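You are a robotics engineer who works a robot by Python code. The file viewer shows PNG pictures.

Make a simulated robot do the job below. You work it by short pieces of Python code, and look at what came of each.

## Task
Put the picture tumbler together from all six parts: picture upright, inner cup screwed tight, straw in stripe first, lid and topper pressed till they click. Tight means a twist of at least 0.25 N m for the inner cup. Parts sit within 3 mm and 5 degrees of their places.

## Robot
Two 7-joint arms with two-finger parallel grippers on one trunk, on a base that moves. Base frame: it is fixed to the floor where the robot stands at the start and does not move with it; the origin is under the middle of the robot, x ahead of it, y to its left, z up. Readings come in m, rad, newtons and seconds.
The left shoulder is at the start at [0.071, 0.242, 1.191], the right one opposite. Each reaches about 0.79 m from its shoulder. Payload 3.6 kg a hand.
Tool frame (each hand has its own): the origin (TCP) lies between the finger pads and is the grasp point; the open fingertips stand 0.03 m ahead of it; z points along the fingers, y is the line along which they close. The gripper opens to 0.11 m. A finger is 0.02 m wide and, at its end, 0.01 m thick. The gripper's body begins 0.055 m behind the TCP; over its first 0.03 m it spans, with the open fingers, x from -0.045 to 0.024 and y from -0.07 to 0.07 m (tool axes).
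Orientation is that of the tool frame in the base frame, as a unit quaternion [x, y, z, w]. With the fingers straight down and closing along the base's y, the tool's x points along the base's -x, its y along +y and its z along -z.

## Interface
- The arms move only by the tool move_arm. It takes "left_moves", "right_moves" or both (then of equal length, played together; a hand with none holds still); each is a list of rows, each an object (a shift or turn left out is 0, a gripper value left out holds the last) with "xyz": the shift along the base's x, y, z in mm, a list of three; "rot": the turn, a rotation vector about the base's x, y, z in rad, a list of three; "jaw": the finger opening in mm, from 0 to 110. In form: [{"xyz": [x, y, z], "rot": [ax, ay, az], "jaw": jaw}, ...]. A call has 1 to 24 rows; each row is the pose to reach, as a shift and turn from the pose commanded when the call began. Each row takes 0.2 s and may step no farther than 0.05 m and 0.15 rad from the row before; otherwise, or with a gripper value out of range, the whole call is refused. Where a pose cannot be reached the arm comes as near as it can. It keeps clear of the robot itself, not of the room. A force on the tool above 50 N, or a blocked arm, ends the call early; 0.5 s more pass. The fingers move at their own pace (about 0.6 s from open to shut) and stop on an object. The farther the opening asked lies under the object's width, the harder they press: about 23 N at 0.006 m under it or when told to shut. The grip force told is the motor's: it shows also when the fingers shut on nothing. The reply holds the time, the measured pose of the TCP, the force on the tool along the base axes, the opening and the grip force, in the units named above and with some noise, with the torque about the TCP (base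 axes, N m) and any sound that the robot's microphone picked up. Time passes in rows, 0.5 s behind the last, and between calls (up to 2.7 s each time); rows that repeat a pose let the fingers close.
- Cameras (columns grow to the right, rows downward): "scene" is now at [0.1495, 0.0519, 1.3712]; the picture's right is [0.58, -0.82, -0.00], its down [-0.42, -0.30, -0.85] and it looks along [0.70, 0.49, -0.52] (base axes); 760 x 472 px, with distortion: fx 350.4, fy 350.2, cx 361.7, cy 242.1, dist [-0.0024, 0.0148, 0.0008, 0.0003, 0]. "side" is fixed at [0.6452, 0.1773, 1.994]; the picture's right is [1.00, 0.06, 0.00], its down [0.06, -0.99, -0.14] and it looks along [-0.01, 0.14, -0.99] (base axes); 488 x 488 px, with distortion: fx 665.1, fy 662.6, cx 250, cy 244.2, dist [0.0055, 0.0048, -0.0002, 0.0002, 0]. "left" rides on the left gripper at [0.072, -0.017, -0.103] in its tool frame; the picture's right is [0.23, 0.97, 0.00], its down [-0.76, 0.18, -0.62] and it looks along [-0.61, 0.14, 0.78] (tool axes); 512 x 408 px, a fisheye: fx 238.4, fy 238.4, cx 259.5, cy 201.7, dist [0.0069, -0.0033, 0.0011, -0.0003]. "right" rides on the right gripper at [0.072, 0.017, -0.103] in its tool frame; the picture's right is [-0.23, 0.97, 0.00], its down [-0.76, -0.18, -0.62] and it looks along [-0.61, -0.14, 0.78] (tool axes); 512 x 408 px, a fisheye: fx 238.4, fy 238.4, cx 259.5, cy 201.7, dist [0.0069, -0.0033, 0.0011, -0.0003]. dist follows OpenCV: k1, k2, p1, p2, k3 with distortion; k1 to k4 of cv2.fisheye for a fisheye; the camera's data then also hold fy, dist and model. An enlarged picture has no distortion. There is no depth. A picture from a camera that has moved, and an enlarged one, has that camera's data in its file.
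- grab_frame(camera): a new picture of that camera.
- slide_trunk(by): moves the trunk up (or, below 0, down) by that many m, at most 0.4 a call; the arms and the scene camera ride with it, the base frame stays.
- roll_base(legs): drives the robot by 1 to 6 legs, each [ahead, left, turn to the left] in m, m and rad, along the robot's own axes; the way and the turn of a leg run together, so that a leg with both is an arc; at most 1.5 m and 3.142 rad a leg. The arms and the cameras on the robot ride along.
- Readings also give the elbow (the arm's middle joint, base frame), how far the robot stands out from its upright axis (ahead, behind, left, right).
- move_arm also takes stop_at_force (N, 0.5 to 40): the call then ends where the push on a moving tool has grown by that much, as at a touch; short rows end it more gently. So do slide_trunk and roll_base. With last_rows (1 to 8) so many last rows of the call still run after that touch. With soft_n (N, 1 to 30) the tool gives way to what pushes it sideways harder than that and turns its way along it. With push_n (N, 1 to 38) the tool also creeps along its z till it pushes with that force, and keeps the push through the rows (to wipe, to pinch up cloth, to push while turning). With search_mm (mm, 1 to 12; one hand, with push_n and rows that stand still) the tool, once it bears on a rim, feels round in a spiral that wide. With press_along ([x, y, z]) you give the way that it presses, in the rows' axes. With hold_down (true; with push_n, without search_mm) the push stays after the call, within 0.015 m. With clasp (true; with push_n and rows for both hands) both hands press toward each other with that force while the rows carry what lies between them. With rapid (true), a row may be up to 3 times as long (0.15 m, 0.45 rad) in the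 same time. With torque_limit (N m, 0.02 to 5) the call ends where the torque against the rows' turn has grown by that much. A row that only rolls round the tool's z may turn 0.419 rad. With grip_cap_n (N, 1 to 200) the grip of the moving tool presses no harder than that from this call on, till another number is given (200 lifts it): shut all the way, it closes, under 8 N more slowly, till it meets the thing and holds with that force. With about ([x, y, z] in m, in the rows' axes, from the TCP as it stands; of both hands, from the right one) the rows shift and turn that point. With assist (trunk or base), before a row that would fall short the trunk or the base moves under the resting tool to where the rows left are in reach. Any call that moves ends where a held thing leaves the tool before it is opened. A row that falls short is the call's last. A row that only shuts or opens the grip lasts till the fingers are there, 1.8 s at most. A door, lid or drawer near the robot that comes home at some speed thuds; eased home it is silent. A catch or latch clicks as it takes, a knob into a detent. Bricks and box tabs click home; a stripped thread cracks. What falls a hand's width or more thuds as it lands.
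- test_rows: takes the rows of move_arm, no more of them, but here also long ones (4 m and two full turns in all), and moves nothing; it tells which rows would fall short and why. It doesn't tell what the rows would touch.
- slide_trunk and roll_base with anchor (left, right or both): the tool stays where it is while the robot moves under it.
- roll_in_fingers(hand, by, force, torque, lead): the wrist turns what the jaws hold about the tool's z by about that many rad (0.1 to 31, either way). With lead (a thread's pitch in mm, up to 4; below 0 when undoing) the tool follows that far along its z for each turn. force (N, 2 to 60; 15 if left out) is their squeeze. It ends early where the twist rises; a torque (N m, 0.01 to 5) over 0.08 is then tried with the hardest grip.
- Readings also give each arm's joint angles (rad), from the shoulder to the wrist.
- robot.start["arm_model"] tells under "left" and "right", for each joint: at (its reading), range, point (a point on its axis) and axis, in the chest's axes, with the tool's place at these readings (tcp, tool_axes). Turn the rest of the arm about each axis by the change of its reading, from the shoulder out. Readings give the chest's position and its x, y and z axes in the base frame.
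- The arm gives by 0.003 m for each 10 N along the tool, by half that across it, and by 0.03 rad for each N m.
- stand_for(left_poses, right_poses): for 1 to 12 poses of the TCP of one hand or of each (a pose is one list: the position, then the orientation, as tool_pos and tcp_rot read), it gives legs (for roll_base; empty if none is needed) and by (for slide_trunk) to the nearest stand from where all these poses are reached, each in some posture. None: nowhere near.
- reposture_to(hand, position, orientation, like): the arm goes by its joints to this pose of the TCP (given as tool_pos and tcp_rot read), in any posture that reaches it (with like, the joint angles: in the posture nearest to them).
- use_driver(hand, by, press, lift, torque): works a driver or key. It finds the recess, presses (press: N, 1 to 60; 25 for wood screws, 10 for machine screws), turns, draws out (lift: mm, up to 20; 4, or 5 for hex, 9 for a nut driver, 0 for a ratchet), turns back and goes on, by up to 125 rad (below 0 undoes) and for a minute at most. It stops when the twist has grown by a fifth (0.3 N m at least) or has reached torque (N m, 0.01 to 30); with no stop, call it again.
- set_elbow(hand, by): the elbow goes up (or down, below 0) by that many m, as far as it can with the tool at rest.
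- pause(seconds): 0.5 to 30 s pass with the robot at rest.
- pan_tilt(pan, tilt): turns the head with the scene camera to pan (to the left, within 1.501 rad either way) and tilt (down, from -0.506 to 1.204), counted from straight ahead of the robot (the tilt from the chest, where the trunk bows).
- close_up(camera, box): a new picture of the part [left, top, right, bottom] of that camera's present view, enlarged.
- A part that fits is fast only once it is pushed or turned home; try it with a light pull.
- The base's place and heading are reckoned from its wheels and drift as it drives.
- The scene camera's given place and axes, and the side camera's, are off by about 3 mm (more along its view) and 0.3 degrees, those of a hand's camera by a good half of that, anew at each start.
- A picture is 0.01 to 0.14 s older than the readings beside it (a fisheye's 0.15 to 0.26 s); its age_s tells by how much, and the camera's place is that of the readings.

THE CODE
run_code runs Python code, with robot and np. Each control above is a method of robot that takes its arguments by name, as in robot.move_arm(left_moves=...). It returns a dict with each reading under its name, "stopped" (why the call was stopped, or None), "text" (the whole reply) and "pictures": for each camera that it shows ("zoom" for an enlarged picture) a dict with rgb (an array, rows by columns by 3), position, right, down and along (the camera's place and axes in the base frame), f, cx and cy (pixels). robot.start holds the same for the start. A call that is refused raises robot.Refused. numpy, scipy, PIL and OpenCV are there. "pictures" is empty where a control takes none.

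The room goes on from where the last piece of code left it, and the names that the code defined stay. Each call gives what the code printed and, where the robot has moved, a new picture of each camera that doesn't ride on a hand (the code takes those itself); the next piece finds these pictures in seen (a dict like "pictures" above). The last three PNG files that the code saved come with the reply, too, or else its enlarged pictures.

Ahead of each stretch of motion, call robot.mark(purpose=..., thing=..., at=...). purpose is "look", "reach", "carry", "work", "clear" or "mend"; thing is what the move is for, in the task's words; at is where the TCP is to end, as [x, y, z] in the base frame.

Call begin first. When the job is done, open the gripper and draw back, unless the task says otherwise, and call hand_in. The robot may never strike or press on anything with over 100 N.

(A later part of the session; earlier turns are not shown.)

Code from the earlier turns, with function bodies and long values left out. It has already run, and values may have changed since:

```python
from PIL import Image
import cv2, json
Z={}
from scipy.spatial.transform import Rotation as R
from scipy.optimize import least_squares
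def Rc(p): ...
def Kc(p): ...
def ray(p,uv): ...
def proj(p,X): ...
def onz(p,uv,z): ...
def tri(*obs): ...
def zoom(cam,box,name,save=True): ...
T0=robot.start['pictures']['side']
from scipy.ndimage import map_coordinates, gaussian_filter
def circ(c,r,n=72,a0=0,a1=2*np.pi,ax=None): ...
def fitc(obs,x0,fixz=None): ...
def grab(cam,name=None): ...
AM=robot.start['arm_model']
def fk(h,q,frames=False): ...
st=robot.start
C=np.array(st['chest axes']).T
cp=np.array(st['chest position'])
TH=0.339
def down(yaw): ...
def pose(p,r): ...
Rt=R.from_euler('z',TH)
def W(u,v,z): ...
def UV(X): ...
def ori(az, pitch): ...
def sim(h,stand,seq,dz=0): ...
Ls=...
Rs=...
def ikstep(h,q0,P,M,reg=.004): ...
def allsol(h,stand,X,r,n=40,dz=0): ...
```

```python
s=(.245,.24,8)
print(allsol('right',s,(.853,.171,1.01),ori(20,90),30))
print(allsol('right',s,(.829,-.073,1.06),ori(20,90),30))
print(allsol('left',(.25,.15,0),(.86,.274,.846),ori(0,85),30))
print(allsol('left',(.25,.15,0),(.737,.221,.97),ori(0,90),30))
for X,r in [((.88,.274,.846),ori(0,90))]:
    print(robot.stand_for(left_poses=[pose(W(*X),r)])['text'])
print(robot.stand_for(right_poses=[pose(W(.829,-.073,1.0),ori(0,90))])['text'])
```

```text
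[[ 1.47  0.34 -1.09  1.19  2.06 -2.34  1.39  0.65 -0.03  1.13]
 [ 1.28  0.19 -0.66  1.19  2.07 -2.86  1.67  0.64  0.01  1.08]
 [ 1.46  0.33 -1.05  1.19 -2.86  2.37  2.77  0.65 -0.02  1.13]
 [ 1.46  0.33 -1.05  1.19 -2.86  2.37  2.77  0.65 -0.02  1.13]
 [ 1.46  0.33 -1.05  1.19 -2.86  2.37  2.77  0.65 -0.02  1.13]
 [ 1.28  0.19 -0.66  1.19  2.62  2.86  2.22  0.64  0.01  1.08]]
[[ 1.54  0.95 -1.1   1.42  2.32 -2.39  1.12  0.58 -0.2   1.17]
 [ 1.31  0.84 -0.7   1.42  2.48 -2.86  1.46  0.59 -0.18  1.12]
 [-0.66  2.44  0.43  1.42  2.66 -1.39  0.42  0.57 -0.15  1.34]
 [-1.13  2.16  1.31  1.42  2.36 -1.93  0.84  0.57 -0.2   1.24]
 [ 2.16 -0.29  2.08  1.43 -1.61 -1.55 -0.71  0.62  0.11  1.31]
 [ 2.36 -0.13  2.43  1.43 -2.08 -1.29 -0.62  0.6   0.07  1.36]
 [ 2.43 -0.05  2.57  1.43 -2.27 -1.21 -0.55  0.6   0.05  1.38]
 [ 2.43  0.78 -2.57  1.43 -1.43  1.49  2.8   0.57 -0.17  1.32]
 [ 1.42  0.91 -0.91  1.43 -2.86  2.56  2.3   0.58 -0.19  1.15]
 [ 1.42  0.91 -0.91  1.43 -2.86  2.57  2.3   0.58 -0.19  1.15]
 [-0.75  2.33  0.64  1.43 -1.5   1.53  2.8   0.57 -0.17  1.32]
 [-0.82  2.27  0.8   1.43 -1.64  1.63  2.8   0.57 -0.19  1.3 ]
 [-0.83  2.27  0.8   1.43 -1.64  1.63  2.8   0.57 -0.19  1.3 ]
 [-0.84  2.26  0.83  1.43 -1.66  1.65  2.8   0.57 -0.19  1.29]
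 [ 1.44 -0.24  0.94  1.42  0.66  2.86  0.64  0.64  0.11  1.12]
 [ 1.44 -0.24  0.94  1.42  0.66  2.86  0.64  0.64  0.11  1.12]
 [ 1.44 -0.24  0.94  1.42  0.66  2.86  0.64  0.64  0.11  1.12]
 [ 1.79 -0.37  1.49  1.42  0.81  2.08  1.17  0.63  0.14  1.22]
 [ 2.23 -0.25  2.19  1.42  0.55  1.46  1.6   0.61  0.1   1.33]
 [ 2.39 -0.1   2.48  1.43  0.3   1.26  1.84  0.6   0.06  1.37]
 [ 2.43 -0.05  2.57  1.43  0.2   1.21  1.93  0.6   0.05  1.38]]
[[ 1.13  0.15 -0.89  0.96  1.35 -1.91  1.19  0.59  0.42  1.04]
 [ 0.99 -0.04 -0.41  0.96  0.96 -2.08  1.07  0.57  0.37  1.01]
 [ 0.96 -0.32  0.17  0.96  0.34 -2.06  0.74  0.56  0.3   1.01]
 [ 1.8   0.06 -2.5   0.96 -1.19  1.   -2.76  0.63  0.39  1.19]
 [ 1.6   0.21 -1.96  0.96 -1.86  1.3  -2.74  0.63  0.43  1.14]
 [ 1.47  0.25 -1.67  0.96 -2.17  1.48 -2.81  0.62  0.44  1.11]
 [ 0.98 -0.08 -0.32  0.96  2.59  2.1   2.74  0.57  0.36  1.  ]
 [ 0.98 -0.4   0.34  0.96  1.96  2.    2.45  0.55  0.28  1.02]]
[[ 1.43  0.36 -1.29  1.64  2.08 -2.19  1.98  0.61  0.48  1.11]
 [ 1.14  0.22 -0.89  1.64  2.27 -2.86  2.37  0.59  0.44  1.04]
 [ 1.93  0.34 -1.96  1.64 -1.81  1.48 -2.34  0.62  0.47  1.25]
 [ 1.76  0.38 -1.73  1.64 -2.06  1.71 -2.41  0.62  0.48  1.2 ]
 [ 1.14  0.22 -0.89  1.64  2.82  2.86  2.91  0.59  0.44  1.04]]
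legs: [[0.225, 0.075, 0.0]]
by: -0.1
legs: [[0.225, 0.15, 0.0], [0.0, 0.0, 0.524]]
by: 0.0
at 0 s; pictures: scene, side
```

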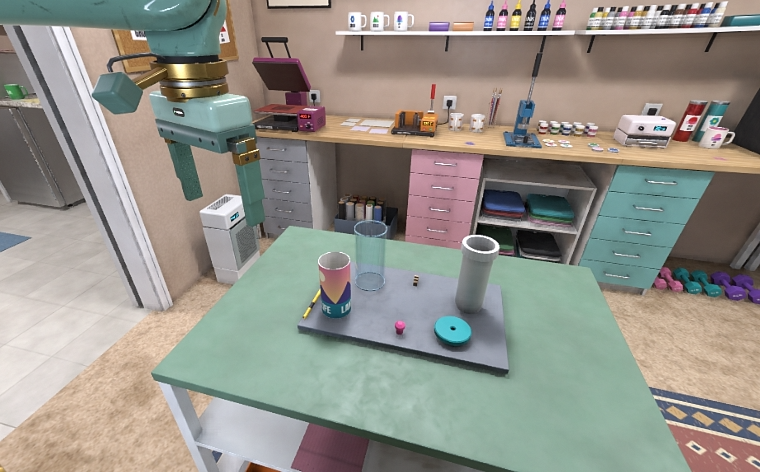

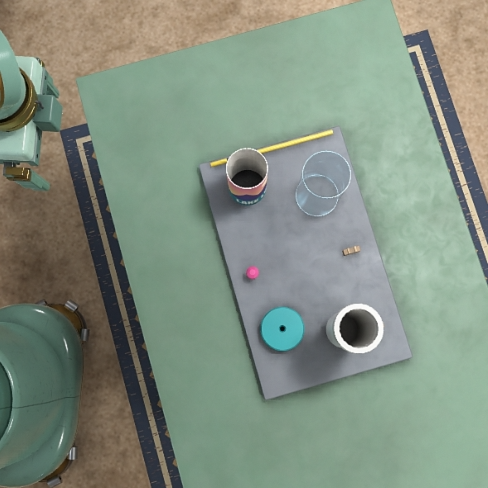

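```python
FE={'sleeve':[.6214,.4541,.9507,.0337],'shell':[.7477,.4456,.9749,.0378],'cup':[.8061,.2076,.9866,.0295],'lid':[.6989,.2023,.8343,.036],'topper':[.6413,.2962,.8421,.005]}
MODE={'sleeve':'ridge','shell':'ridge','cup':'up','lid':'down','topper':'down'}
def zat(cam,X,size,name=None,base=None):
    p=base or grab(cam);u,v=proj(p,X);H,Wd=p['rgb'].shape[:2]
    d=np.array(X)-p['position'];a=np.cross(d,p['right']);a/=np.linalg.norm(a);b=np.cross(d,a);b/=np.linalg.norm(b)
    q=proj(p,[X+a*size/2,X-a*size/2,X+b*size/2,X-b*size/2]);hh=max(np.ptp(q[:,1])/2,np.ptp(q[:,0])/2*H/Wd,10);hw=hh*Wd/H
    box=[max(0,u-hw),max(0,v-hh),min(Wd,u+hw),min(H,v+hh)]
    z=zoom(cam,box,name or '_',save=bool(name));z['cam']=cam;return z
def edges(p,c,r,mode,search=30,win=3,a0=0,a1=2*np.pi,n=72,ch=None,keep=.35,ax=None):
    g=p['rgb'].astype(float);g=g.mean(2) if ch is None else g@np.array(ch);g=gaussian_filter(g,.8)
    U=proj(p,circ(c,r,n,a0,a1,ax));U2=proj(p,circ(c,r,n,a0+.01,a1+.01,ax));t=U2-U;t/=np.linalg.norm(t,axis=1)[:,None]
    N=np.c_[t[:,1],-t[:,0]];N*=np.sign(((U-proj(p,c))*N).sum(1))[:,None]
    def s(Q): return map_coordinates(g,[Q[...,1],Q[...,0]],order=1,mode='nearest')
    def resp(Q,N):
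        if mode=='ridge': return np.minimum(s(Q)-s(Q+3*N),s(Q)-s(Q-3*N))*.5+.25*(2*s(Q)-s(Q+3*N)-s(Q-3*N))
        d=s(Q+N)-s(Q-N);return d if mode=='up' else -d if mode=='down' else abs(d)
    sh=np.stack(np.meshgrid(np.arange(-search,search+1),np.arange(-search,search+1)),-1).reshape(-1,2)
    sc=np.sqrt(np.clip(resp(U[None]+sh[:,None],N[None]),0,None)).sum(1);U=U+sh[np.argmax(sc)]
    o=np.arange(-win,win+.01,.1);Q=U[:,None]+o[None,:,None]*N[:,None];rr=gaussian_filter(resp(Q,N[:,None]),(0,4))
    k=rr.argmax(1);m=rr.max(1);ok=(m>keep*np.median(m))&(m>1.5)&(k>0)&(k<len(o)-1)
    return Q[np.arange(n),k][ok]
def over(p,pts=(),curves=()):
    im=p['rgb'].copy()
    for q in pts: cv2.circle(im,(int(round(q[0]*16)),int(round(q[1]*16))),20,(255,0,0),-1,cv2.LINE_AA,4)
    for c in curves: cv2.polylines(im,[np.round(proj(p,c)*16).astype(np.int32)],True,(0,255,0),1,cv2.LINE_AA,4)
    return im
def mont(ims,name,h=330,cols=3):
    ims=[cv2.resize(i,(int(i.shape[1]*h/i.shape[0]),h),interpolation=cv2.INTER_AREA) for i in ims]
    rows=[np.hstack(ims[i:i+cols]) for i in range(0,len(ims),cols)];w=max(r.shape[1] for r in rows)
    Image.fromarray(np.vstack([np.pad(r,((0,0),(0,w-r.shape[1]),(0,0))) for r in rows])).save(name+'.png')
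OBS=[]
def observe(cam,names,stand,fix=None,search=30):
    b=grab(cam);ims=[]
    for n in names:
        f=FE[n];z=zat(cam,np.array(f[:3]),.12 if n!='topper' else .07,base=fix(b,cam) if fix else b)
        e=edges(fix(z) if fix else z,f[:3],f[3],MODE[n],search=search,ch=[0,1,0] if n=='topper' else None);OBS.append(dict(cam=cam,p=z,n=n,pts=e,stand=stand));ims.append(over(z,e))
    return ims
mont(observe('side',list(FE),0),'m1');mont(observe('scene',list(FE),0),'m2');mont(observe('left',['sleeve','topper'],0)+observe('right',['lid'],0),'m3')
PT0={c:[zat(c,np.array(X),.08) for X in [[.5549,.4872,.819],[.7733,.5624,.819]]] for c in ['side','left']}
```

```text
at 0 s; pictures: m1.png, m2.png, m3.png
```

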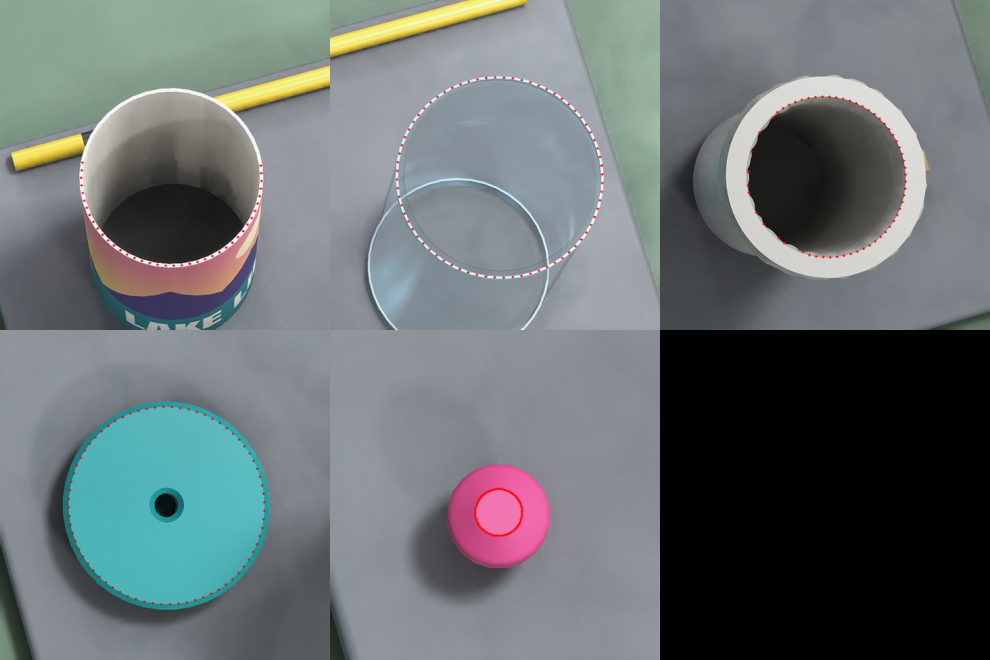

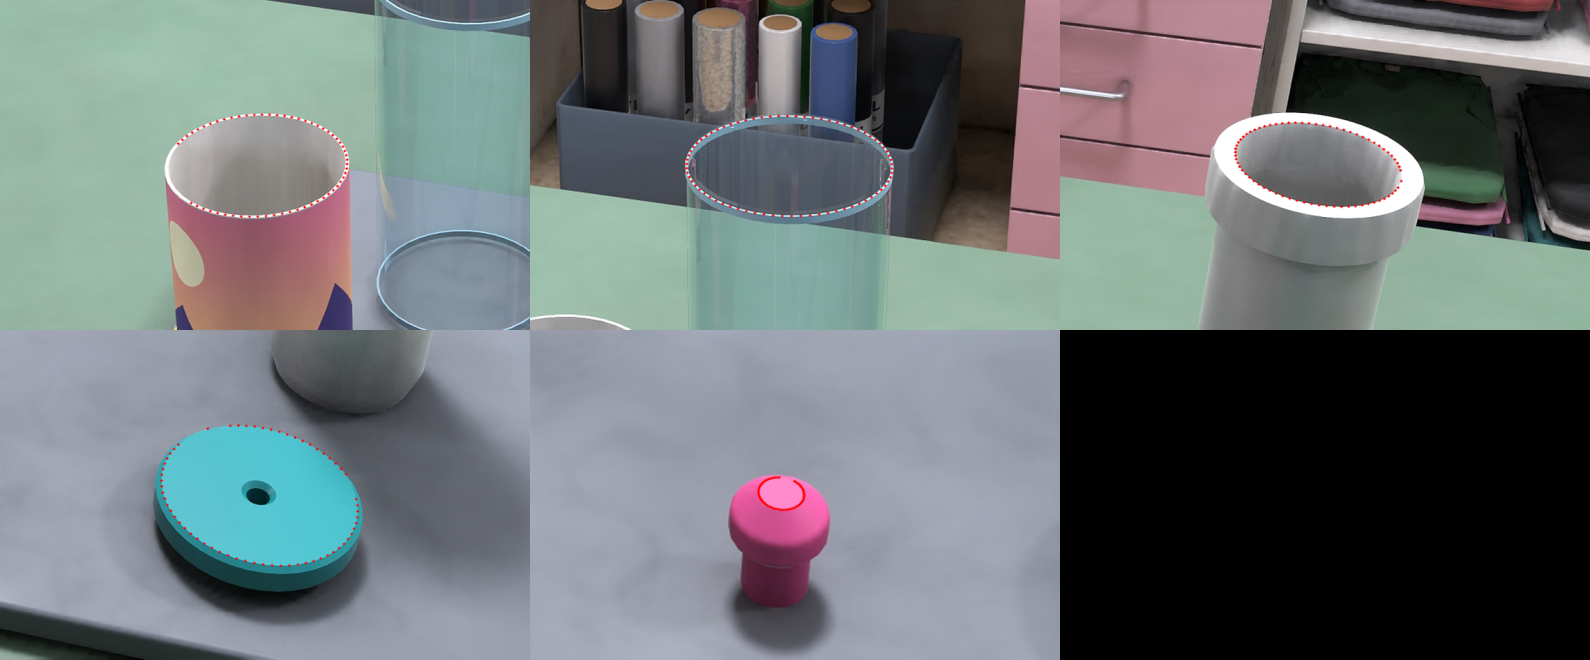

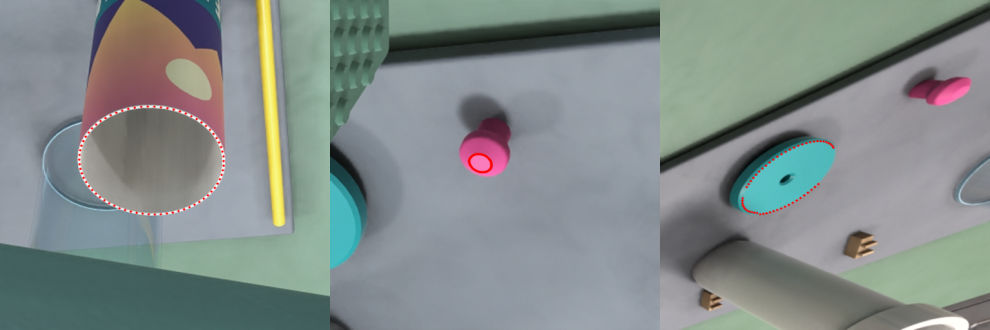

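```python
OBS.pop()
def sim(h,stand,seq,dz=0,q=None):
    u,v,d=stand;Rb=R.from_euler('z',TH+np.radians(d)).as_matrix();Cc=Rb@C;cc=W(u,v,dz)+Rb@cp
    q=np.array(st[h+'_joint angles'] if q is None else q);P0,M0=fk(h,q)
    for name,X,r in seq:
        P1=Cc.T@(W(*X)-cc);M1=Cc.T@r.as_matrix();rv=R.from_matrix(M1@M0.T).as_rotvec()
        n=int(max(np.linalg.norm(P1-P0)/.05,np.linalg.norm(rv)/.15))+1;we=0
        for i in range(1,n+1):
            q,e,a,pts=ikstep(h,q,P0+(P1-P0)*i/n,R.from_rotvec(rv*i/n).as_matrix()@M0);we=max(we,e+.1*a)
        print(h[0],name.ljust(9),np.round(q,2),'err %.0f worst %.0f'%(e*1e3,we*1e3),'elb',np.round(UV(Cc@pts[3]+cc),2))
        P0,M0=P1,M1
Ls=[('pre',(.66,.285,.96),ori(-35,10)),('sleeve',(.737,.221,.94),ori(-35,10)),('up',(.737,.221,1.11),ori(-35,10)),('over',(.853,.171,1.11),ori(-35,10)),('hold',(.853,.171,.93),ori(-35,10)),('back',(.77,.23,.96),ori(-35,10)),
 ('prestraw',(.82,.274,.93),ori(0,80)),('straw',(.85,.274,.846),ori(0,80)),('lift',(.8,.28,1.0),ori(0,70)),('strawup',(.83,.175,1.2),ori(-20,-10)),('strawin',(.83,.175,1.02),ori(-20,-10))]
Rs=[('cup',(.829,-.073,1.0),ori(50,90)),('up',(.829,-.073,1.17),ori(50,90)),('over',(.853,.171,1.17),ori(50,90)),('in',(.853,.171,1.01),ori(50,90)),('lid',(.726,-.043,.855),ori(50,90)),('lidon',(.853,.171,1.03),ori(50,90)),('topper',(.703,.066,.86),ori(50,90)),('topon',(.853,.171,1.1),ori(50,90))]
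for s,dz in [((.25,.22,4),0),((.25,.22,4),-.05)]:
    print(s,dz);sim('left',s,Ls,dz,[1.18,.28,-1.7,1.77,-.26,-.8,1.8]);sim('right',s,Rs,dz)
```

```text
(0.25, 0.22, 4) 0
l pre       [ 1.04  0.77 -1.7   2.32 -0.31 -1.08  1.84] err 0 worst 0 elb [0.48 0.68 1.04]
l sleeve    [ 1.11  0.5  -1.66  1.97 -0.25 -0.98  1.84] err 0 worst 0 elb [0.53 0.61 1.03]
l up        [ 1.47  0.52 -1.51  2.23  0.39 -1.22  1.71] err 0 worst 0 elb [0.57 0.62 1.13]
l over      [ 1.56  0.29 -1.54  1.69  0.35 -0.85  1.58] err 0 worst 0 elb [0.6  0.55 1.14]
l hold      [ 1.14  0.22 -1.52  1.41 -0.31 -0.61  1.75] err 0 worst 0 elb [0.56 0.53 1.02]
l back      [ 1.11  0.51 -1.54  1.92 -0.18 -0.86  1.7 ] err 0 worst 0 elb [0.53 0.61 1.03]
l prestraw  [ 1.52  0.14 -1.52  1.21  1.77 -1.73  1.55] err 0 worst 0 elb [0.61 0.5  1.13]
l straw     [ 1.39 -0.01 -1.54  0.84  1.61 -1.5   1.27] err 0 worst 0 elb [0.6  0.46 1.09]
l lift      [ 1.67  0.26 -1.55  1.54  1.74 -1.76  1.77] err 0 worst 0 elb [0.61 0.54 1.18]
l strawup   [ 1.69  0.21 -1.63  1.8   0.16 -1.41  2.1 ] err 0 worst 0 elb [0.61 0.52 1.18]
l strawin   [ 1.39  0.15 -1.85  1.57 -0.26 -1.41  2.39] err 0 worst 0 elb [0.59 0.51 1.08]
r cup       [ 1.74  0.86 -1.62  1.4  -2.14  1.88  2.29] err 0 worst 0 elb [ 0.58 -0.22  1.2 ]
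r up        [ 2.14  0.76 -1.73  1.23 -2.14  2.26  2.  ] err 0 worst 0 elb [ 0.58 -0.19  1.29]
r over      [ 2.04  0.12 -1.63  0.81 -2.12  2.24  2.24] err 0 worst 0 elb [ 0.63 -0.    1.29]
r in        [ 1.72  0.22 -1.56  1.04 -2.2   1.94  2.53] err 0 worst 0 elb [ 0.65 -0.03  1.19]
r lid       [ 1.35  0.99 -1.57  1.81 -2.31  1.58  2.72] err 0 worst 0 elb [ 0.54 -0.25  1.12]
r lidon     [ 1.76  0.22 -1.56  1.04 -2.18  1.97  2.51] err 0 worst 0 elb [ 0.65 -0.03  1.21]
r topper    [ 1.36  0.75 -1.58  1.88 -2.41  1.69  2.98] err 0 worst 0 elb [ 0.58 -0.19  1.11]
r topon     [ 1.9   0.19 -1.58  0.97 -2.15  2.1   2.41] err 0 worst 0 elb [ 0.64 -0.03  1.25]
(0.25, 0.22, 4) -0.05
l pre       [ 1.15  0.79 -1.66  2.44 -0.1  -1.17  1.78] err 0 worst 0 elb [0.49 0.68 1.01]
l sleeve    [ 1.21  0.52 -1.63  2.08 -0.06 -1.06  1.78] err 0 worst 0 elb [0.54 0.61 1.  ]
l up        [ 1.6   0.52 -1.45  2.24  0.57 -1.26  1.69] err 0 worst 0 elb [0.58 0.62 1.11]
l over      [ 1.65  0.29 -1.49  1.7   0.51 -0.89  1.51] err 0 worst 0 elb [0.6  0.55 1.12]
l hold      [ 1.23  0.25 -1.51  1.53 -0.09 -0.69  1.64] err 0 worst 0 elb [0.57 0.54 1.  ]
l back      [ 1.2   0.53 -1.51  2.01  0.02 -0.94  1.63] err 0 worst 0 elb [0.54 0.62 1.  ]
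l prestraw  [ 1.62  0.15 -1.51  1.24  1.89 -1.81  1.6 ] err 0 worst 0 elb [0.61 0.51 1.11]
l straw     [ 1.48  0.04 -1.53  0.96  1.71 -1.61  1.36] err 0 worst 0 elb [0.61 0.47 1.07]
l lift      [ 1.77  0.26 -1.53  1.54  1.87 -1.82  1.79] err 0 worst 0 elb [0.61 0.54 1.16]
l strawup   [ 1.78  0.21 -1.56  1.8   0.28 -1.39  2.03] err 0 worst 0 elb [0.61 0.53 1.16]
l strawin   [ 1.47  0.18 -1.79  1.67 -0.16 -1.41  2.29] err 0 worst 0 elb [0.6  0.51 1.06]
r cup       [ 1.86  0.85 -1.64  1.39 -2.14  1.99  2.22] err 0 worst 0 elb [ 0.58 -0.21  1.17]
r up        [ 2.25  0.69 -1.8   1.1  -2.14  2.37  1.86] err 0 worst 0 elb [ 0.57 -0.17  1.27]
r over      [ 2.14  0.02 -1.7   0.59 -2.11  2.37  2.04] err 0 worst 0 elb [0.62 0.03 1.27]
r in        [ 1.82  0.21 -1.55  1.02 -2.18  2.03  2.47] err 0 worst 0 elb [ 0.65 -0.03  1.17]
r lid       [ 1.45  1.03 -1.55  1.88 -2.28  1.71  2.68] err 0 worst 0 elb [ 0.53 -0.25  1.09]
r lidon     [ 1.86  0.21 -1.56  1.   -2.17  2.07  2.44] err 0 worst 0 elb [ 0.65 -0.03  1.19]
r topper    [ 1.45  0.78 -1.54  1.95 -2.37  1.8   2.95] err 0 worst 0 elb [ 0.58 -0.2   1.08]
r topon     [ 2.    0.15 -1.6   0.87 -2.14  2.2   2.3 ] err 0 worst 0 elb [ 0.64 -0.01  1.23]
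at 0 s; pictures: none, as the robot has not moved
```

```python
th=TH+np.radians(4)+.001;D=W(.247,.22,0)[:2]+[.0015,.0007]
V=np.array([[np.sin(th),-(1-np.cos(th))],[1-np.cos(th),np.sin(th)]])/th
leg=np.linalg.solve(V,D);print(leg)
robot.mark(purpose='reach',thing='tumbler parts on the mat',at=[float(x) for x in W(.785,-.1,1.157)])
r=robot.roll_base(legs=[[float(leg[0]),float(leg[1]),float(th)]]);print(r['stopped'])
robot.mark(purpose='look',thing='tumbler parts on the mat',at=[float(x) for x in r['right_tool_pos']])
r=robot.pan_tilt(pan=-.22,tilt=.70);print(r['text']);last=r
```

```text
[0.2185 0.2532]
None
time_s: 4.8
left_tool_pos: [0.3403, 0.818, 1.2129]
left_tcp_rot: [-0.202, 0.979, 0.0, 0.001]
left_ft_force: [-0.2, -0.1, -0.8]
left_moment: [0.02, -0.02, 0.0]
left_grip_width: 0.1101
left_grip_force: 0.1
left_joint angles: [0.115, 2.22, 0.218, 1.84, 2.852, -1.895, 0.953]
left_elbow: [0.065, 0.7821, 1.3861]
right_tool_pos: [0.7748, 0.171, 1.1589]
right_tcp_rot: [-0.201, 0.98, 0.0, 0.0]
right_ft_force: [-0.1, -0.5, -0.2]
right_moment: [0.0, 0.03, 0.02]
right_grip_width: 0.1099
right_grip_force: 0.1
right_joint angles: [2.059, 0.909, -1.618, 1.421, -2.241, 2.321, 2.817]
right_elbow: [0.5988, -0.0269, 1.264]
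trunk travel left (down, up): [-0.307, 0.456]
robot x, y, heading: [0.1641, 0.299, 0.404]
stands out: [0.564, 0.31, 0.562, 0.535]
chest position: [0.1987, 0.3101, 1.1964]
chest axes: [[0.911, 0.3909, -0.131], [-0.3943, 0.919, 0.0], [0.1204, 0.0517, 0.9914]]
head pan, tilt: [-0.22, 0.698]
at 5 s; pictures: scene, side
```

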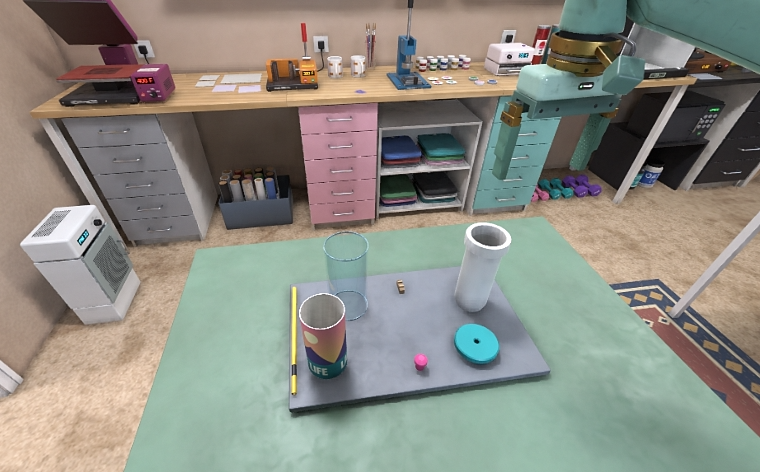

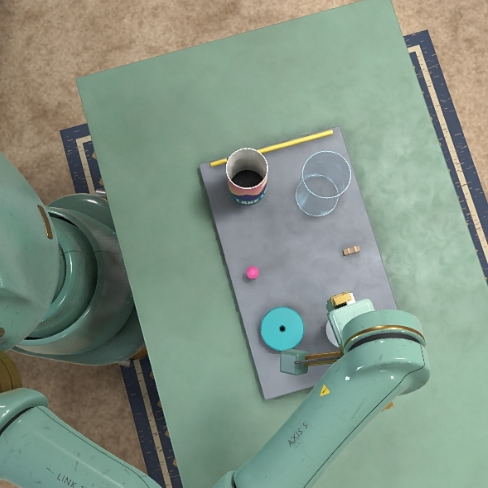

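```python
n0=len(OBS)
mont(observe('scene',list(FE),1,search=60),'m1');mont(observe('right',['cup','lid','topper','sleeve'],1,search=60),'m2');grab('right','R1')
```

```text
at 5 s; pictures: m1.png, m2.png, R1.png
```

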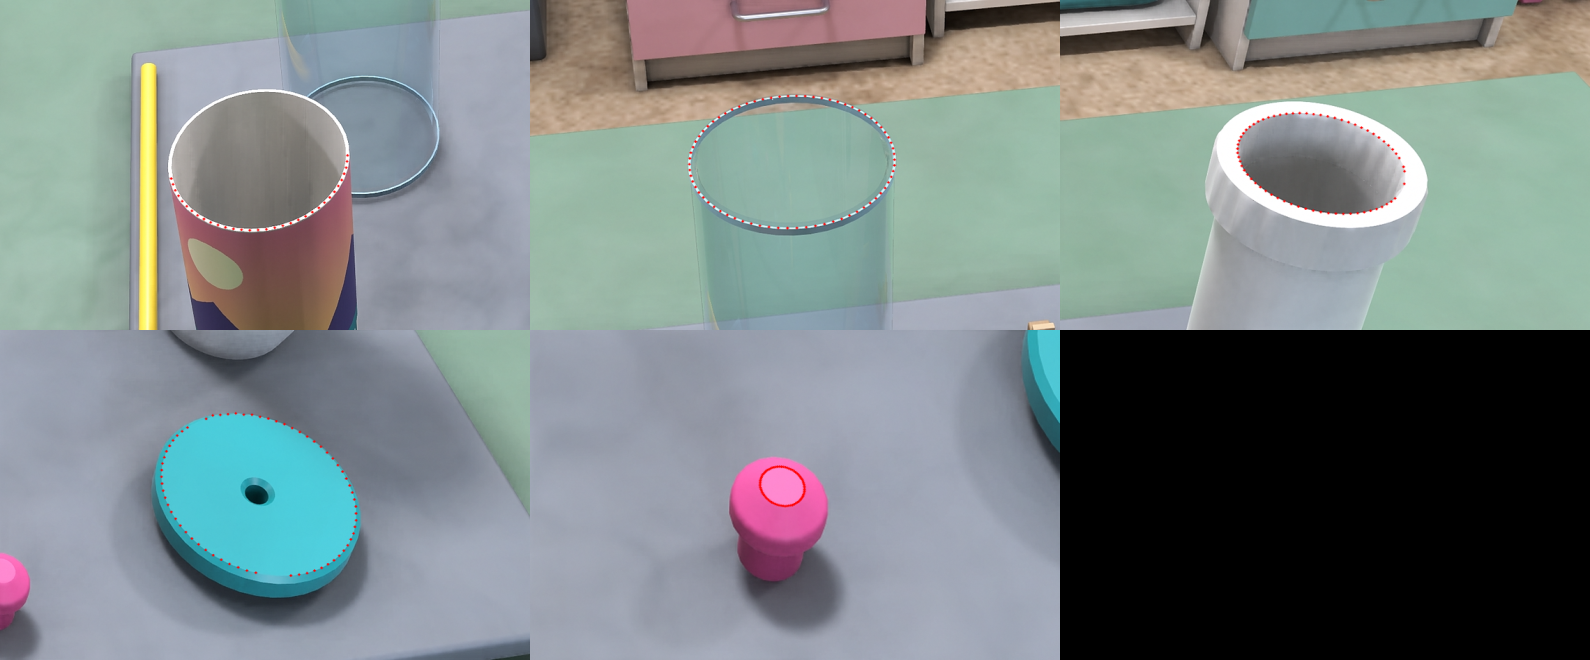

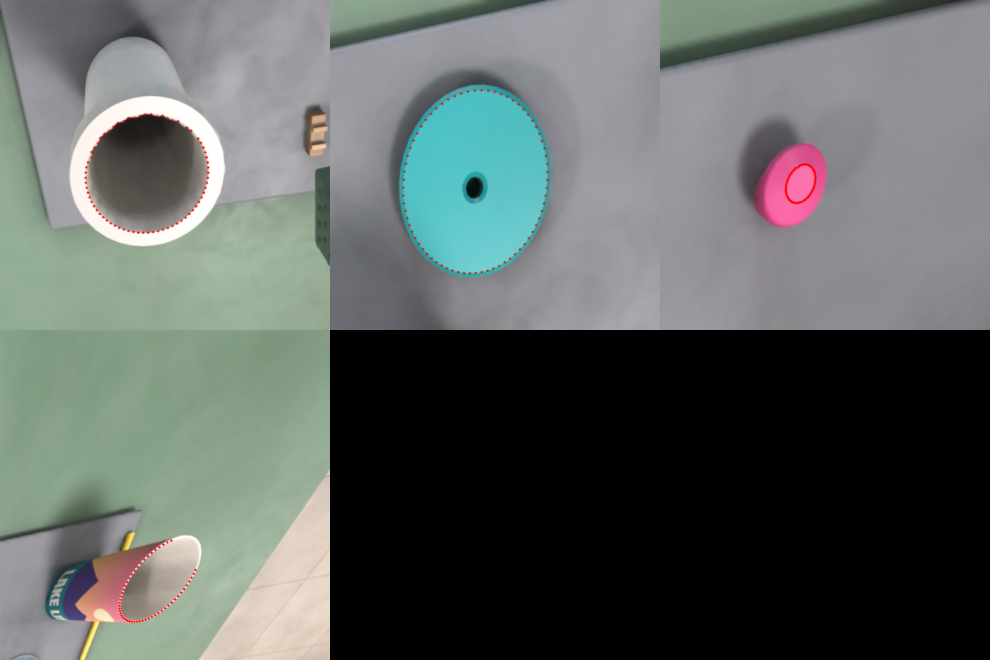

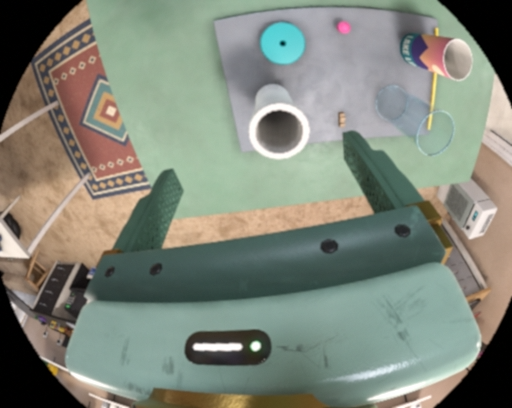

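```python
im=observe('right',['shell'],1,search=40);mont(im,'m1')
CAL={c:np.zeros(6) for c in ['side','scene','left','right']};ODO=np.zeros(3);PIV=np.array([.164,.299,0])
def campose(p,cam,stand,cal,odo):
    M=Rc(p);pos=p['position']+M@cal[cam][:3];M=M@R.from_rotvec(cal[cam][3:]).as_matrix()
    if stand==0 or cam=='side':
        Q=R.from_euler('z',odo[2]).as_matrix();pos=Q@(pos-PIV)+PIV+[odo[0],odo[1],0];M=Q@M
    return pos,M
def fix(p,cam=None,stand=1):
    cam=cam or p['cam'];pos,M=campose(p,cam,stand,CAL,ODO);q=dict(p);q.update(position=pos,right=M[:,0],down=M[:,1],along=M[:,2]);return q
def cres(pos,d,f):
    X=pos+d*((f[2]-pos[2])/d[:,2])[:,None];v=X-np.array(f[:3]);rr=np.linalg.norm(v,axis=1);n=v/rr[:,None]
    t=np.c_[-n[:,1],n[:,0],0*rr];m=np.cross(d,t);m/=np.linalg.norm(m,axis=1)[:,None]
    return (rr-f[3])*abs((m*n).sum(1))
EXTRA=[]
def BA(verbose=True):
    global CAL,ODO
    names=sorted(set(o['n'] for o in OBS));cams=list(CAL)
    for o in OBS:
        if 'dc' not in o: o['dc']=ray(o['p'],o['pts'])@Rc(o['p'])
    def un(x): return {c:x[6*i:6*i+6] for i,c in enumerate(cams)},x[24:27],{n:x[27+4*i:31+4*i] for i,n in enumerate(names)}
    def f(x,rep=False):
        cal,odo,fe=un(x);out=[]
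        for o in OBS:
            pos,M=campose(o['p'],o['cam'],o['stand'],cal,odo);e=cres(pos,o['dc']@M.T,fe[o['n']])
            if rep: print(o['cam'],o['stand'],o['n'],'%.2f'%(1e3*np.sqrt((e**2).mean())),end=' | ')
            out.append(e/.0002*np.sqrt(3/72))
        for c in cams: out.append(cal[c]/(np.array([.002,.002,.004,.0035,.0035,.0035])*(1 if c in('side','scene') else .55)))
        out.append(odo/[.01,.01,.02])
        for g in EXTRA: out.append(g(cal,odo,fe))
        return np.concatenate(out)
    x0=np.concatenate([CAL[c] for c in cams]+[ODO]+[FE[n] for n in names])
    s=least_squares(f,x0,x_scale=.001);CAL,ODO,fe=un(s.x);FE.update(fe);sd=np.sqrt(np.diag(np.linalg.inv(s.jac.T@s.jac)))
    if verbose:
        f(s.x,True);print()
        for c in cams: print(c,CAL[c]*1e3)
        print('odo',ODO*1e3)
        for i,n in enumerate(names): print(n,FE[n],np.round(sd[27+4*i:31+4*i]*1e3,1),UV(FE[n][:3]))
BA()
```

```text
side 0 sleeve 0.05 | side 0 shell 0.05 | side 0 cup 0.15 | side 0 lid 0.05 | side 0 topper 0.03 | scene 0 sleeve 0.06 | scene 0 shell 0.07 | scene 0 cup 0.07 | scene 0 lid 0.09 | scene 0 topper 0.02 | left 0 sleeve 0.07 | left 0 topper 0.07 | scene 1 sleeve 0.07 | scene 1 shell 0.04 | scene 1 cup 0.10 | scene 1 lid 0.10 | scene 1 topper 0.04 | right 1 cup 0.23 | right 1 lid 0.04 | right 1 topper 0.05 | right 1 sleeve 0.12 | right 1 shell 0.12 | 
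side [-0.9216  0.2006 -1.8379 -1.0173 -1.5852  1.6778]
scene [ 3.721   0.1552 -1.6261 -1.4653  4.2201  1.4459]
left [ 0.5347 -0.2956  2.9816 -0.2153  1.1405 -1.4563]
right [ 0.6235  0.4281 -1.7399  0.6761  0.0227  1.4267]
odo [ 0.864   4.9177 -5.5749]
cup [0.805  0.203  0.9883 0.0294] [1.2 0.9 1.5 0.1] [ 0.8267 -0.0763  0.9883]
lid [0.6972 0.1988 0.8368 0.0359] [1.1 1.  1.9 0.1] [ 0.7237 -0.0444  0.8368]
shell [0.7488 0.4414 0.9764 0.0378] [1.1 0.9 1.6 0.1] [0.853  0.1672 0.9764]
sleeve [0.6228 0.4505 0.9524 0.0331] [1.  0.9 1.6 0.1] [0.7372 0.2178 0.9524]
topper [0.6404 0.2936 0.8446 0.0049] [1.  0.9 1.9 0.1] [0.7016 0.0639 0.8446]
at 5 s; pictures: m1.png
```

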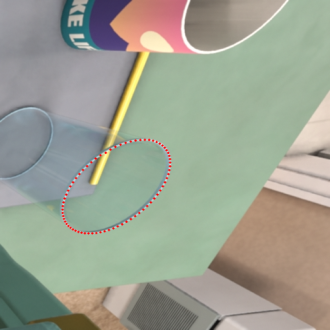

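```python
def zf(cam,X,size,name=None):
    return fix(zat(cam,np.array(X,float),size,name,base=fix(grab(cam),cam)))
sh=FE['shell'];sl=FE['sleeve'];cu=FE['cup'];li=FE['lid'];tp=FE['topper']
A=zf('scene',[sh[0],sh[1],.825],.075,'a');B=zf('scene',sh[:3],.065,'b');Cc_=zf('scene',[sl[0],sl[1],.83],.085,'c')
def zh(p,c,r,uv):  # height at which the ray meets the upright cylinder (near side)
    d=ray(p,uv);o=p['position'][:2]-np.array(c[:2]);a=d[:2]@d[:2];b=o@d[:2];k=o@o-r*r
    t=(-b-np.sqrt(max(b*b-a*k,0)))/a;return p['position'][2]+t*d[2]
def rad(p,c,uv):  # radius and height of a silhouette point
    d=ray(p,uv);o=p['position'][:2]-np.array(c[:2]);t=-(o@d[:2])/(d[:2]@d[:2]);return np.linalg.norm(o+t*d[:2]),p['position'][2]+t*d[2]
```

```text
at 5 s; pictures: a.png, b.png, c.png
```

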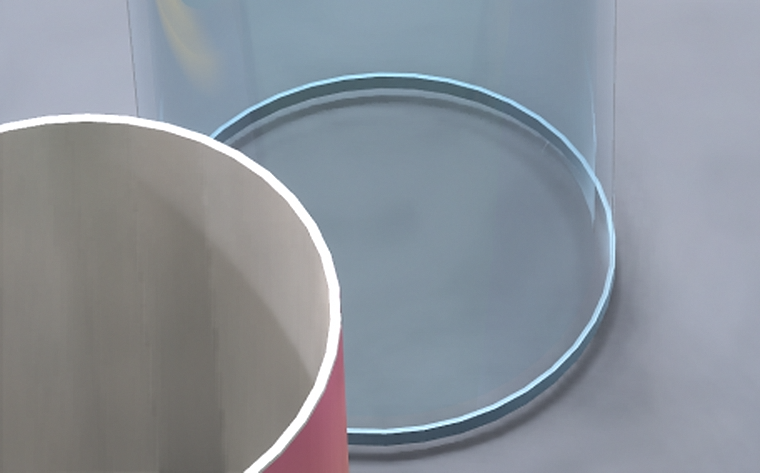

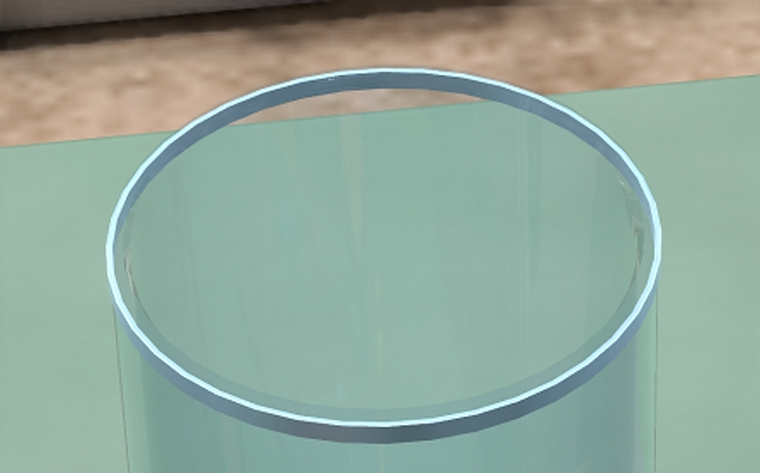

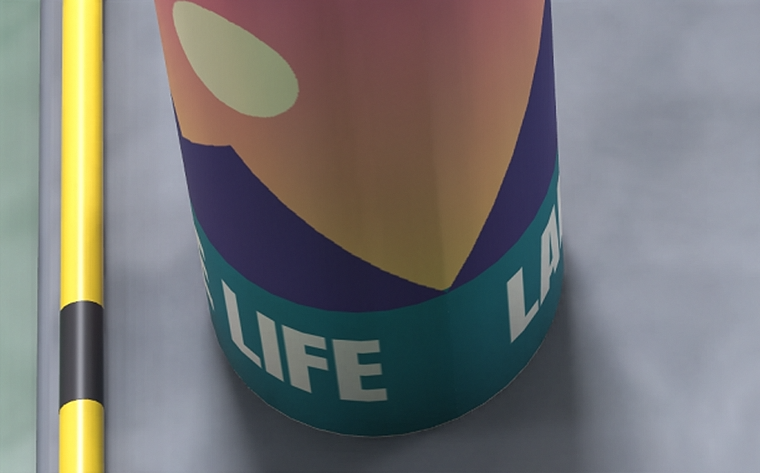

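```python
print('sleeve r',rad(A_:=Cc_,sl,(173,100)),rad(Cc_,sl,(556,100)),'bottom z',zh(Cc_,sl,.0336,(380,436)))
print('shell ring z',zh(A,sh,.0382,(385,445)),zh(A,sh,.0378,(385,432)),'outer',rad(B,sh,(121,400)),rad(B,sh,(656,400)),'inner',np.linalg.norm(onz(B,(385,409),sh[2])-sh[:3]),rad(B,sh,(143,420)))
zi=fix(Z['i'],'side');print([np.linalg.norm(onz(zi,q,sh[2])-sh[:3]) for q in [(134,195),(270,326),(404,197)]])
A=zf('scene',[cu[0],cu[1],.9],.17,'a');B=zf('scene',[li[0],li[1],.828],.08,'b');Cc_=zf('scene',[tp[0],tp[1],.83],.04,'c')
```

```text
sleeve r (np.float64(0.03362470212482117), np.float64(0.8861936011630496)) (np.float64(0.033959111006644574), np.float64(0.8693187564589353)) bottom z 0.817463334629746
shell ring z 0.8195310990894672 0.8222681460868476 outer (np.float64(0.037791977847676045), np.float64(0.9511175871711224)) (np.float64(0.03791512823704427), np.float64(0.9470019317571092)) inner 0.03503706967926674 (np.float64(0.034970822020265), np.float64(0.9467504486774008))
[np.float64(0.03515649271114291), np.float64(0.03518269021160429), np.float64(0.03545761468441473)]
at 5 s; pictures: a.png, b.png, c.png
```

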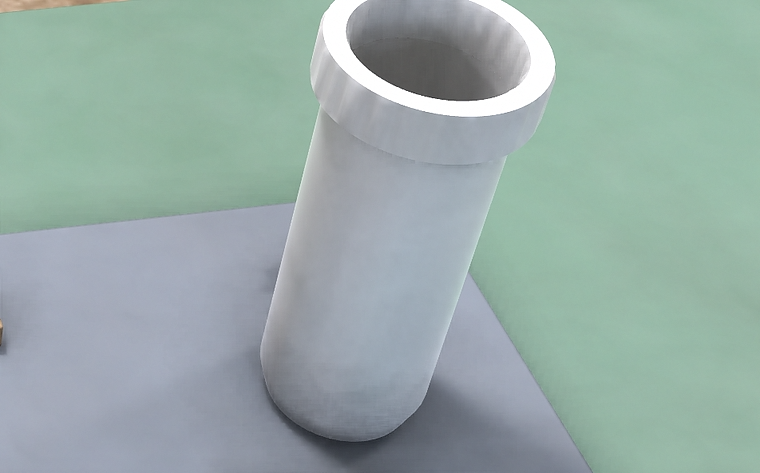

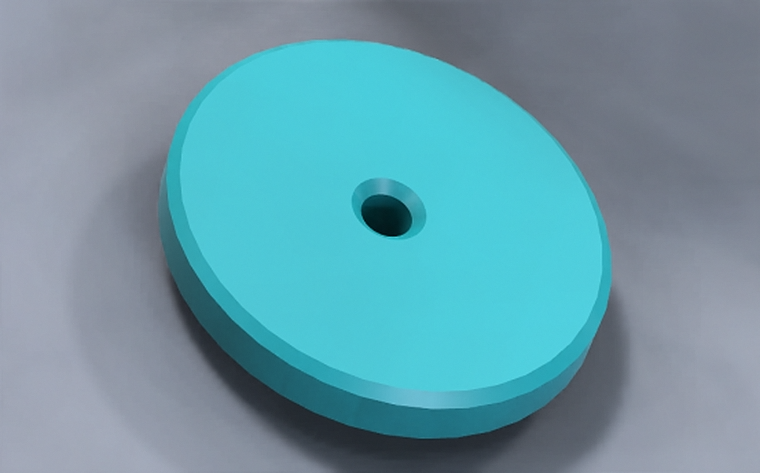

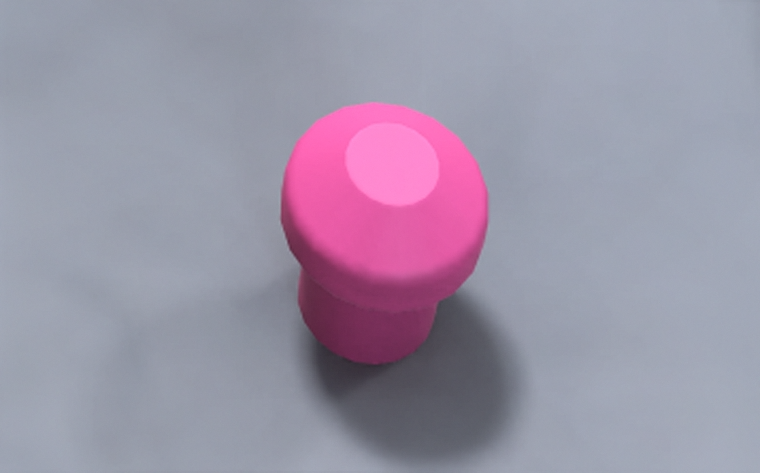

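```python
print('cup body',rad(A,cu,(296,200)),rad(A,cu,(471,260)),'collar',rad(A,cu,(316,45)),rad(A,cu,(546,104)),'collar low',zh(A,cu,.0378,(420,161)),'bottom',zh(A,cu,.0313,(340,440)))
print('lid',rad(B,li,(161,185)),rad(B,li,(610,280)),zh(B,li,.038,(340,392)),zh(B,li,.038,(335,424)),'hole',[np.linalg.norm(onz(B,a,z)-onz(B,b,z)) for a,b,z in [((351,203),(427,215),li[2]),((361,212),(412,219),li[2]-.002)]])
print('topper',rad(Cc_,tp,(281,200)),rad(Cc_,tp,(489,215)),rad(Cc_,tp,(298,290)),rad(Cc_,tp,(436,310)),zh(Cc_,tp,.0107,(378,280)),zh(Cc_,tp,.0107,(374,310)),zh(Cc_,tp,.0074,(362,363)))
def state():
    return last
def cur(h): return np.array(last[h+'_tool_pos']),R.from_quat(last[h+'_tcp_rot'])
AZL=-35;PL=8
oL=ori(AZL,PL);dL=W(np.cos(np.radians(AZL)),np.sin(np.radians(AZL)),0)
pre=np.array([sl[0],sl[1],.965])-dL*.105
print(pre,UV(pre),oL.as_matrix())
print(allsol('left',(.254,.227,3.7),UV(pre),oL,25))
```

```text
cup body (np.float64(0.031510804357964356), np.float64(0.9061783664711701)) (np.float64(0.03162318851250606), np.float64(0.9017863742628185)) collar (np.float64(0.03733686241786568), np.float64(0.9771127214379254)) (np.float64(0.03789870709914329), np.float64(0.9774060891319953)) collar low 0.9684327722807289 bottom 0.8216261355190246
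lid (np.float64(0.037538996968271794), np.float64(0.821908235846352)) (np.float64(0.03678078081332641), np.float64(0.8457115805151055)) 0.8338220262621387 0.8247136403117288 hole [np.float64(0.012948138141854137), np.float64(0.008723720075427172)]
topper (np.float64(0.010806261596752222), np.float64(0.8330896634705389)) (np.float64(0.010958932961891566), np.float64(0.8403329014351056)) (np.float64(0.00736143610239048), np.float64(0.8165447117562276)) (np.float64(0.007573286214489845), np.float64(0.8197234316009255)) 0.8391836421701849 0.8333955267477525 0.8173832234683353
[0.5217 0.4787 0.965 ] [0.6512 0.278  0.965 ] [[-0.1341  0.2685  0.9539]
 [ 0.0374  0.9633 -0.2659]
 [-0.9903  0.     -0.1392]]
[[ 1.27  0.68 -1.99  2.34 -0.31 -1.33  2.11  0.53  0.66  1.07]
 [ 0.86  0.74 -1.55  2.34 -0.34 -1.07  1.71  0.46  0.67  1.  ]
 [ 0.44  0.66 -1.1   2.34 -0.25 -0.85  1.23  0.39  0.65  0.94]
 [ 0.4   0.64 -1.06  2.34 -0.23 -0.83  1.17  0.38  0.64  0.94]
 [ 0.39  0.63 -1.04  2.34 -0.22 -0.82  1.15  0.38  0.64  0.94]
 [-0.12  0.12 -0.47  2.34  0.5  -0.76 -0.09  0.25  0.49  0.88]
 [-0.28 -0.3  -0.25  2.34  0.88 -1.02 -0.64  0.22  0.37  0.91]
 [-0.3  -0.4  -0.2   2.34  0.94 -1.1  -0.73  0.22  0.34  0.92]
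 [-0.3  -0.4  -0.2   2.34  0.94 -1.1  -0.73  0.22  0.34  0.92]
 [ 1.78  0.3  -2.54  2.34  1.97  1.82 -1.47  0.61  0.57  1.19]
 [-0.3  -0.4  -0.2   2.34 -2.8   1.1   1.81  0.22  0.34  0.92]]
at 5 s; pictures: none, as the robot has not moved
```

```python
CMD={h:cur(h) for h in ['left','right']}
def mkrows(h,wps,step=.04,astep=.13,ease=False):
    P0,R0=CMD[h];Pa,Ra=P0,R0;rows=[]
    for w in wps:
        Pb=np.array(w[0],float);Rb=w[1] if w[1] is not None else Ra;jaw=w[2] if len(w)>2 else None;s=w[3] if len(w)>3 else step
        rv=(Rb*Ra.inv()).as_rotvec();n=max(1,int(np.ceil(max(np.linalg.norm(Pb-Pa)/s,np.linalg.norm(rv)/astep)-1e-6)))
        for i in range(1,n+1):
            t=i/n;row={'xyz':[float(x) for x in (Pa+(Pb-Pa)*t-P0)*1e3],'rot':[float(x) for x in (R.from_rotvec(rv*t)*Ra*R0.inv()).as_rotvec()]}
            if jaw is not None: row['jaw']=float(jaw)
            rows.append(row)
        Pa,Ra=Pb,Rb
    return rows,(Pa,Ra)
def test(h,wps,**k):
    rows,_=mkrows(h,wps,**k);print(len(rows),robot.test_rows(**{h+'_moves':rows})['text'])
def brief(r,h):
    keys=['time_s']+[h+'_'+k for k in ['tool_pos','tcp_rot','ft_force','moment','grip_width','grip_force','joint angles']]
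    skip=('left_','right_','trunk travel','robot x','stands out','chest','head pan','time_s')
    print({k:r[k] for k in keys if k in r},'stopped:',r['stopped'])
    for l in r['text'].split('\n'):
        if not l.startswith(skip) or ('mean' in l and l.startswith(h)): print('  *',l)
def go(h,wps,step=.04,astep=.13,**k):
    global last
    rows,end=mkrows(h,wps,step,astep);r=robot.move_arm(**{h+'_moves':rows},**k);last=r
    CMD[h]=end if not r['stopped'] else cur(h)
    brief(r,h);p,q=cur(h);print('  off mm',np.round((p-end[0])*1e3,1),'rot',np.round((q*end[1].inv()).as_rotvec(),4));return r
def mark(p,t,at): robot.mark(purpose=p,thing=t,at=[float(x) for x in at])
test('left',[(pre,oL)])
def jpath(h,q1):
    q0=np.array(last[h+'_joint angles']);Cc=np.array(last['chest axes']).T;cc=np.array(last['chest position'])
    for t in np.linspace(0,1,11):
        P,M,pts,_=fk(h,q0+(np.array(q1)-q0)*t,True);print(np.round(UV(Cc@P+cc),2),np.round(UV(Cc@M[:,2]),2),np.round(UV(Cc@pts[3]+cc),2))
jpath('left',[1.1,.72,-1.8,2.34,-.33,-1.2,1.95])
```

```text
12 left hand would fall short: row 5, 6, 7, 8, 9, 10, 11, 12 (row 5: joint 4 at its end (1 is at the shoulder); short by 0.005 m and 0.017 rad; another posture of the arm reaches the last pose; with assist the robot looks for a place from which the rows are in reach)
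[0.59 0.66 1.21] [ 0.  0. -1.] [0.31 0.72 1.39]
[0.58 0.73 1.15] [ 0.03  0.11 -0.99] [0.29 0.74 1.35]
[0.58 0.77 1.09] [ 0.05  0.21 -0.98] [0.28 0.76 1.3 ]
[0.58 0.78 1.03] [ 0.09  0.3  -0.95] [0.29 0.78 1.25]
[0.6  0.77 0.97] [ 0.17  0.36 -0.92] [0.3  0.78 1.2 ]
[0.63 0.73 0.92] [ 0.31  0.38 -0.87] [0.32 0.78 1.16]
[0.66 0.67 0.89] [ 0.5   0.33 -0.8 ] [0.34 0.77 1.12]
[0.69 0.58 0.89] [ 0.69  0.2  -0.7 ] [0.38 0.75 1.09]
[0.7  0.47 0.9 ] [ 0.84 -0.02 -0.55] [0.41 0.73 1.06]
[0.69 0.37 0.93] [ 0.89 -0.29 -0.35] [0.45 0.7  1.05]
[0.64 0.27 0.97] [ 0.81 -0.58 -0.14] [0.49 0.67 1.05]
at 5 s; pictures: scene, side
```

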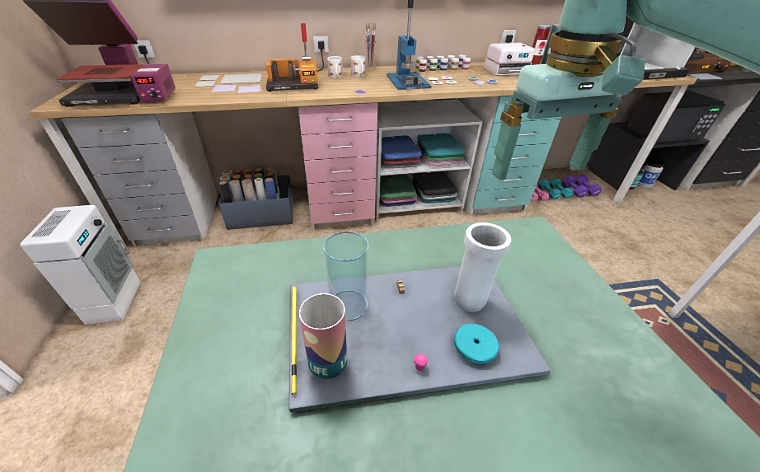

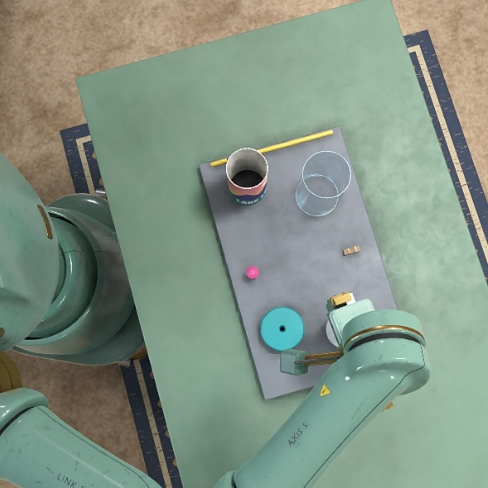

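```python
pre=W(.675,.266,1.04)
mark('reach','picture sleeve',pre)
try:
    r=robot.reposture_to(hand='left',position=[float(x) for x in pre],orientation=[float(x) for x in oL.as_quat()],like=[1.2,.7,-1.65,2.4,0.,-1.2,1.8]);last=r;brief(r,'left');CMD['left']=(pre,oL);print(pre,oL.as_quat(),r['chest position'],r['right_tool_pos'])
    grab('left','L1')
except robot.Refused as e: print('refused',e)
```

```text
{'time_s': 9.2, 'left_tool_pos': [0.5492, 0.4761, 1.0403], 'left_tcp_rot': [0.1, 0.747, -0.088, 0.652], 'left_ft_force': [-0.2, -0.2, 0.2], 'left_moment': [-0.02, -0.02, 0.0], 'left_grip_width': 0.1101, 'left_grip_force': 0.1, 'left_joint angles': [1.332, 0.691, -1.735, 2.381, -0.023, -1.234, 1.904]} stopped: None
[0.5481 0.4753 1.04  ] [ 0.1023  0.7477 -0.0889  0.65  ] [0.1976, 0.3095, 1.1973] [0.7749, 0.1709, 1.1588]
at 9 s; pictures: scene, side, L1.png
```

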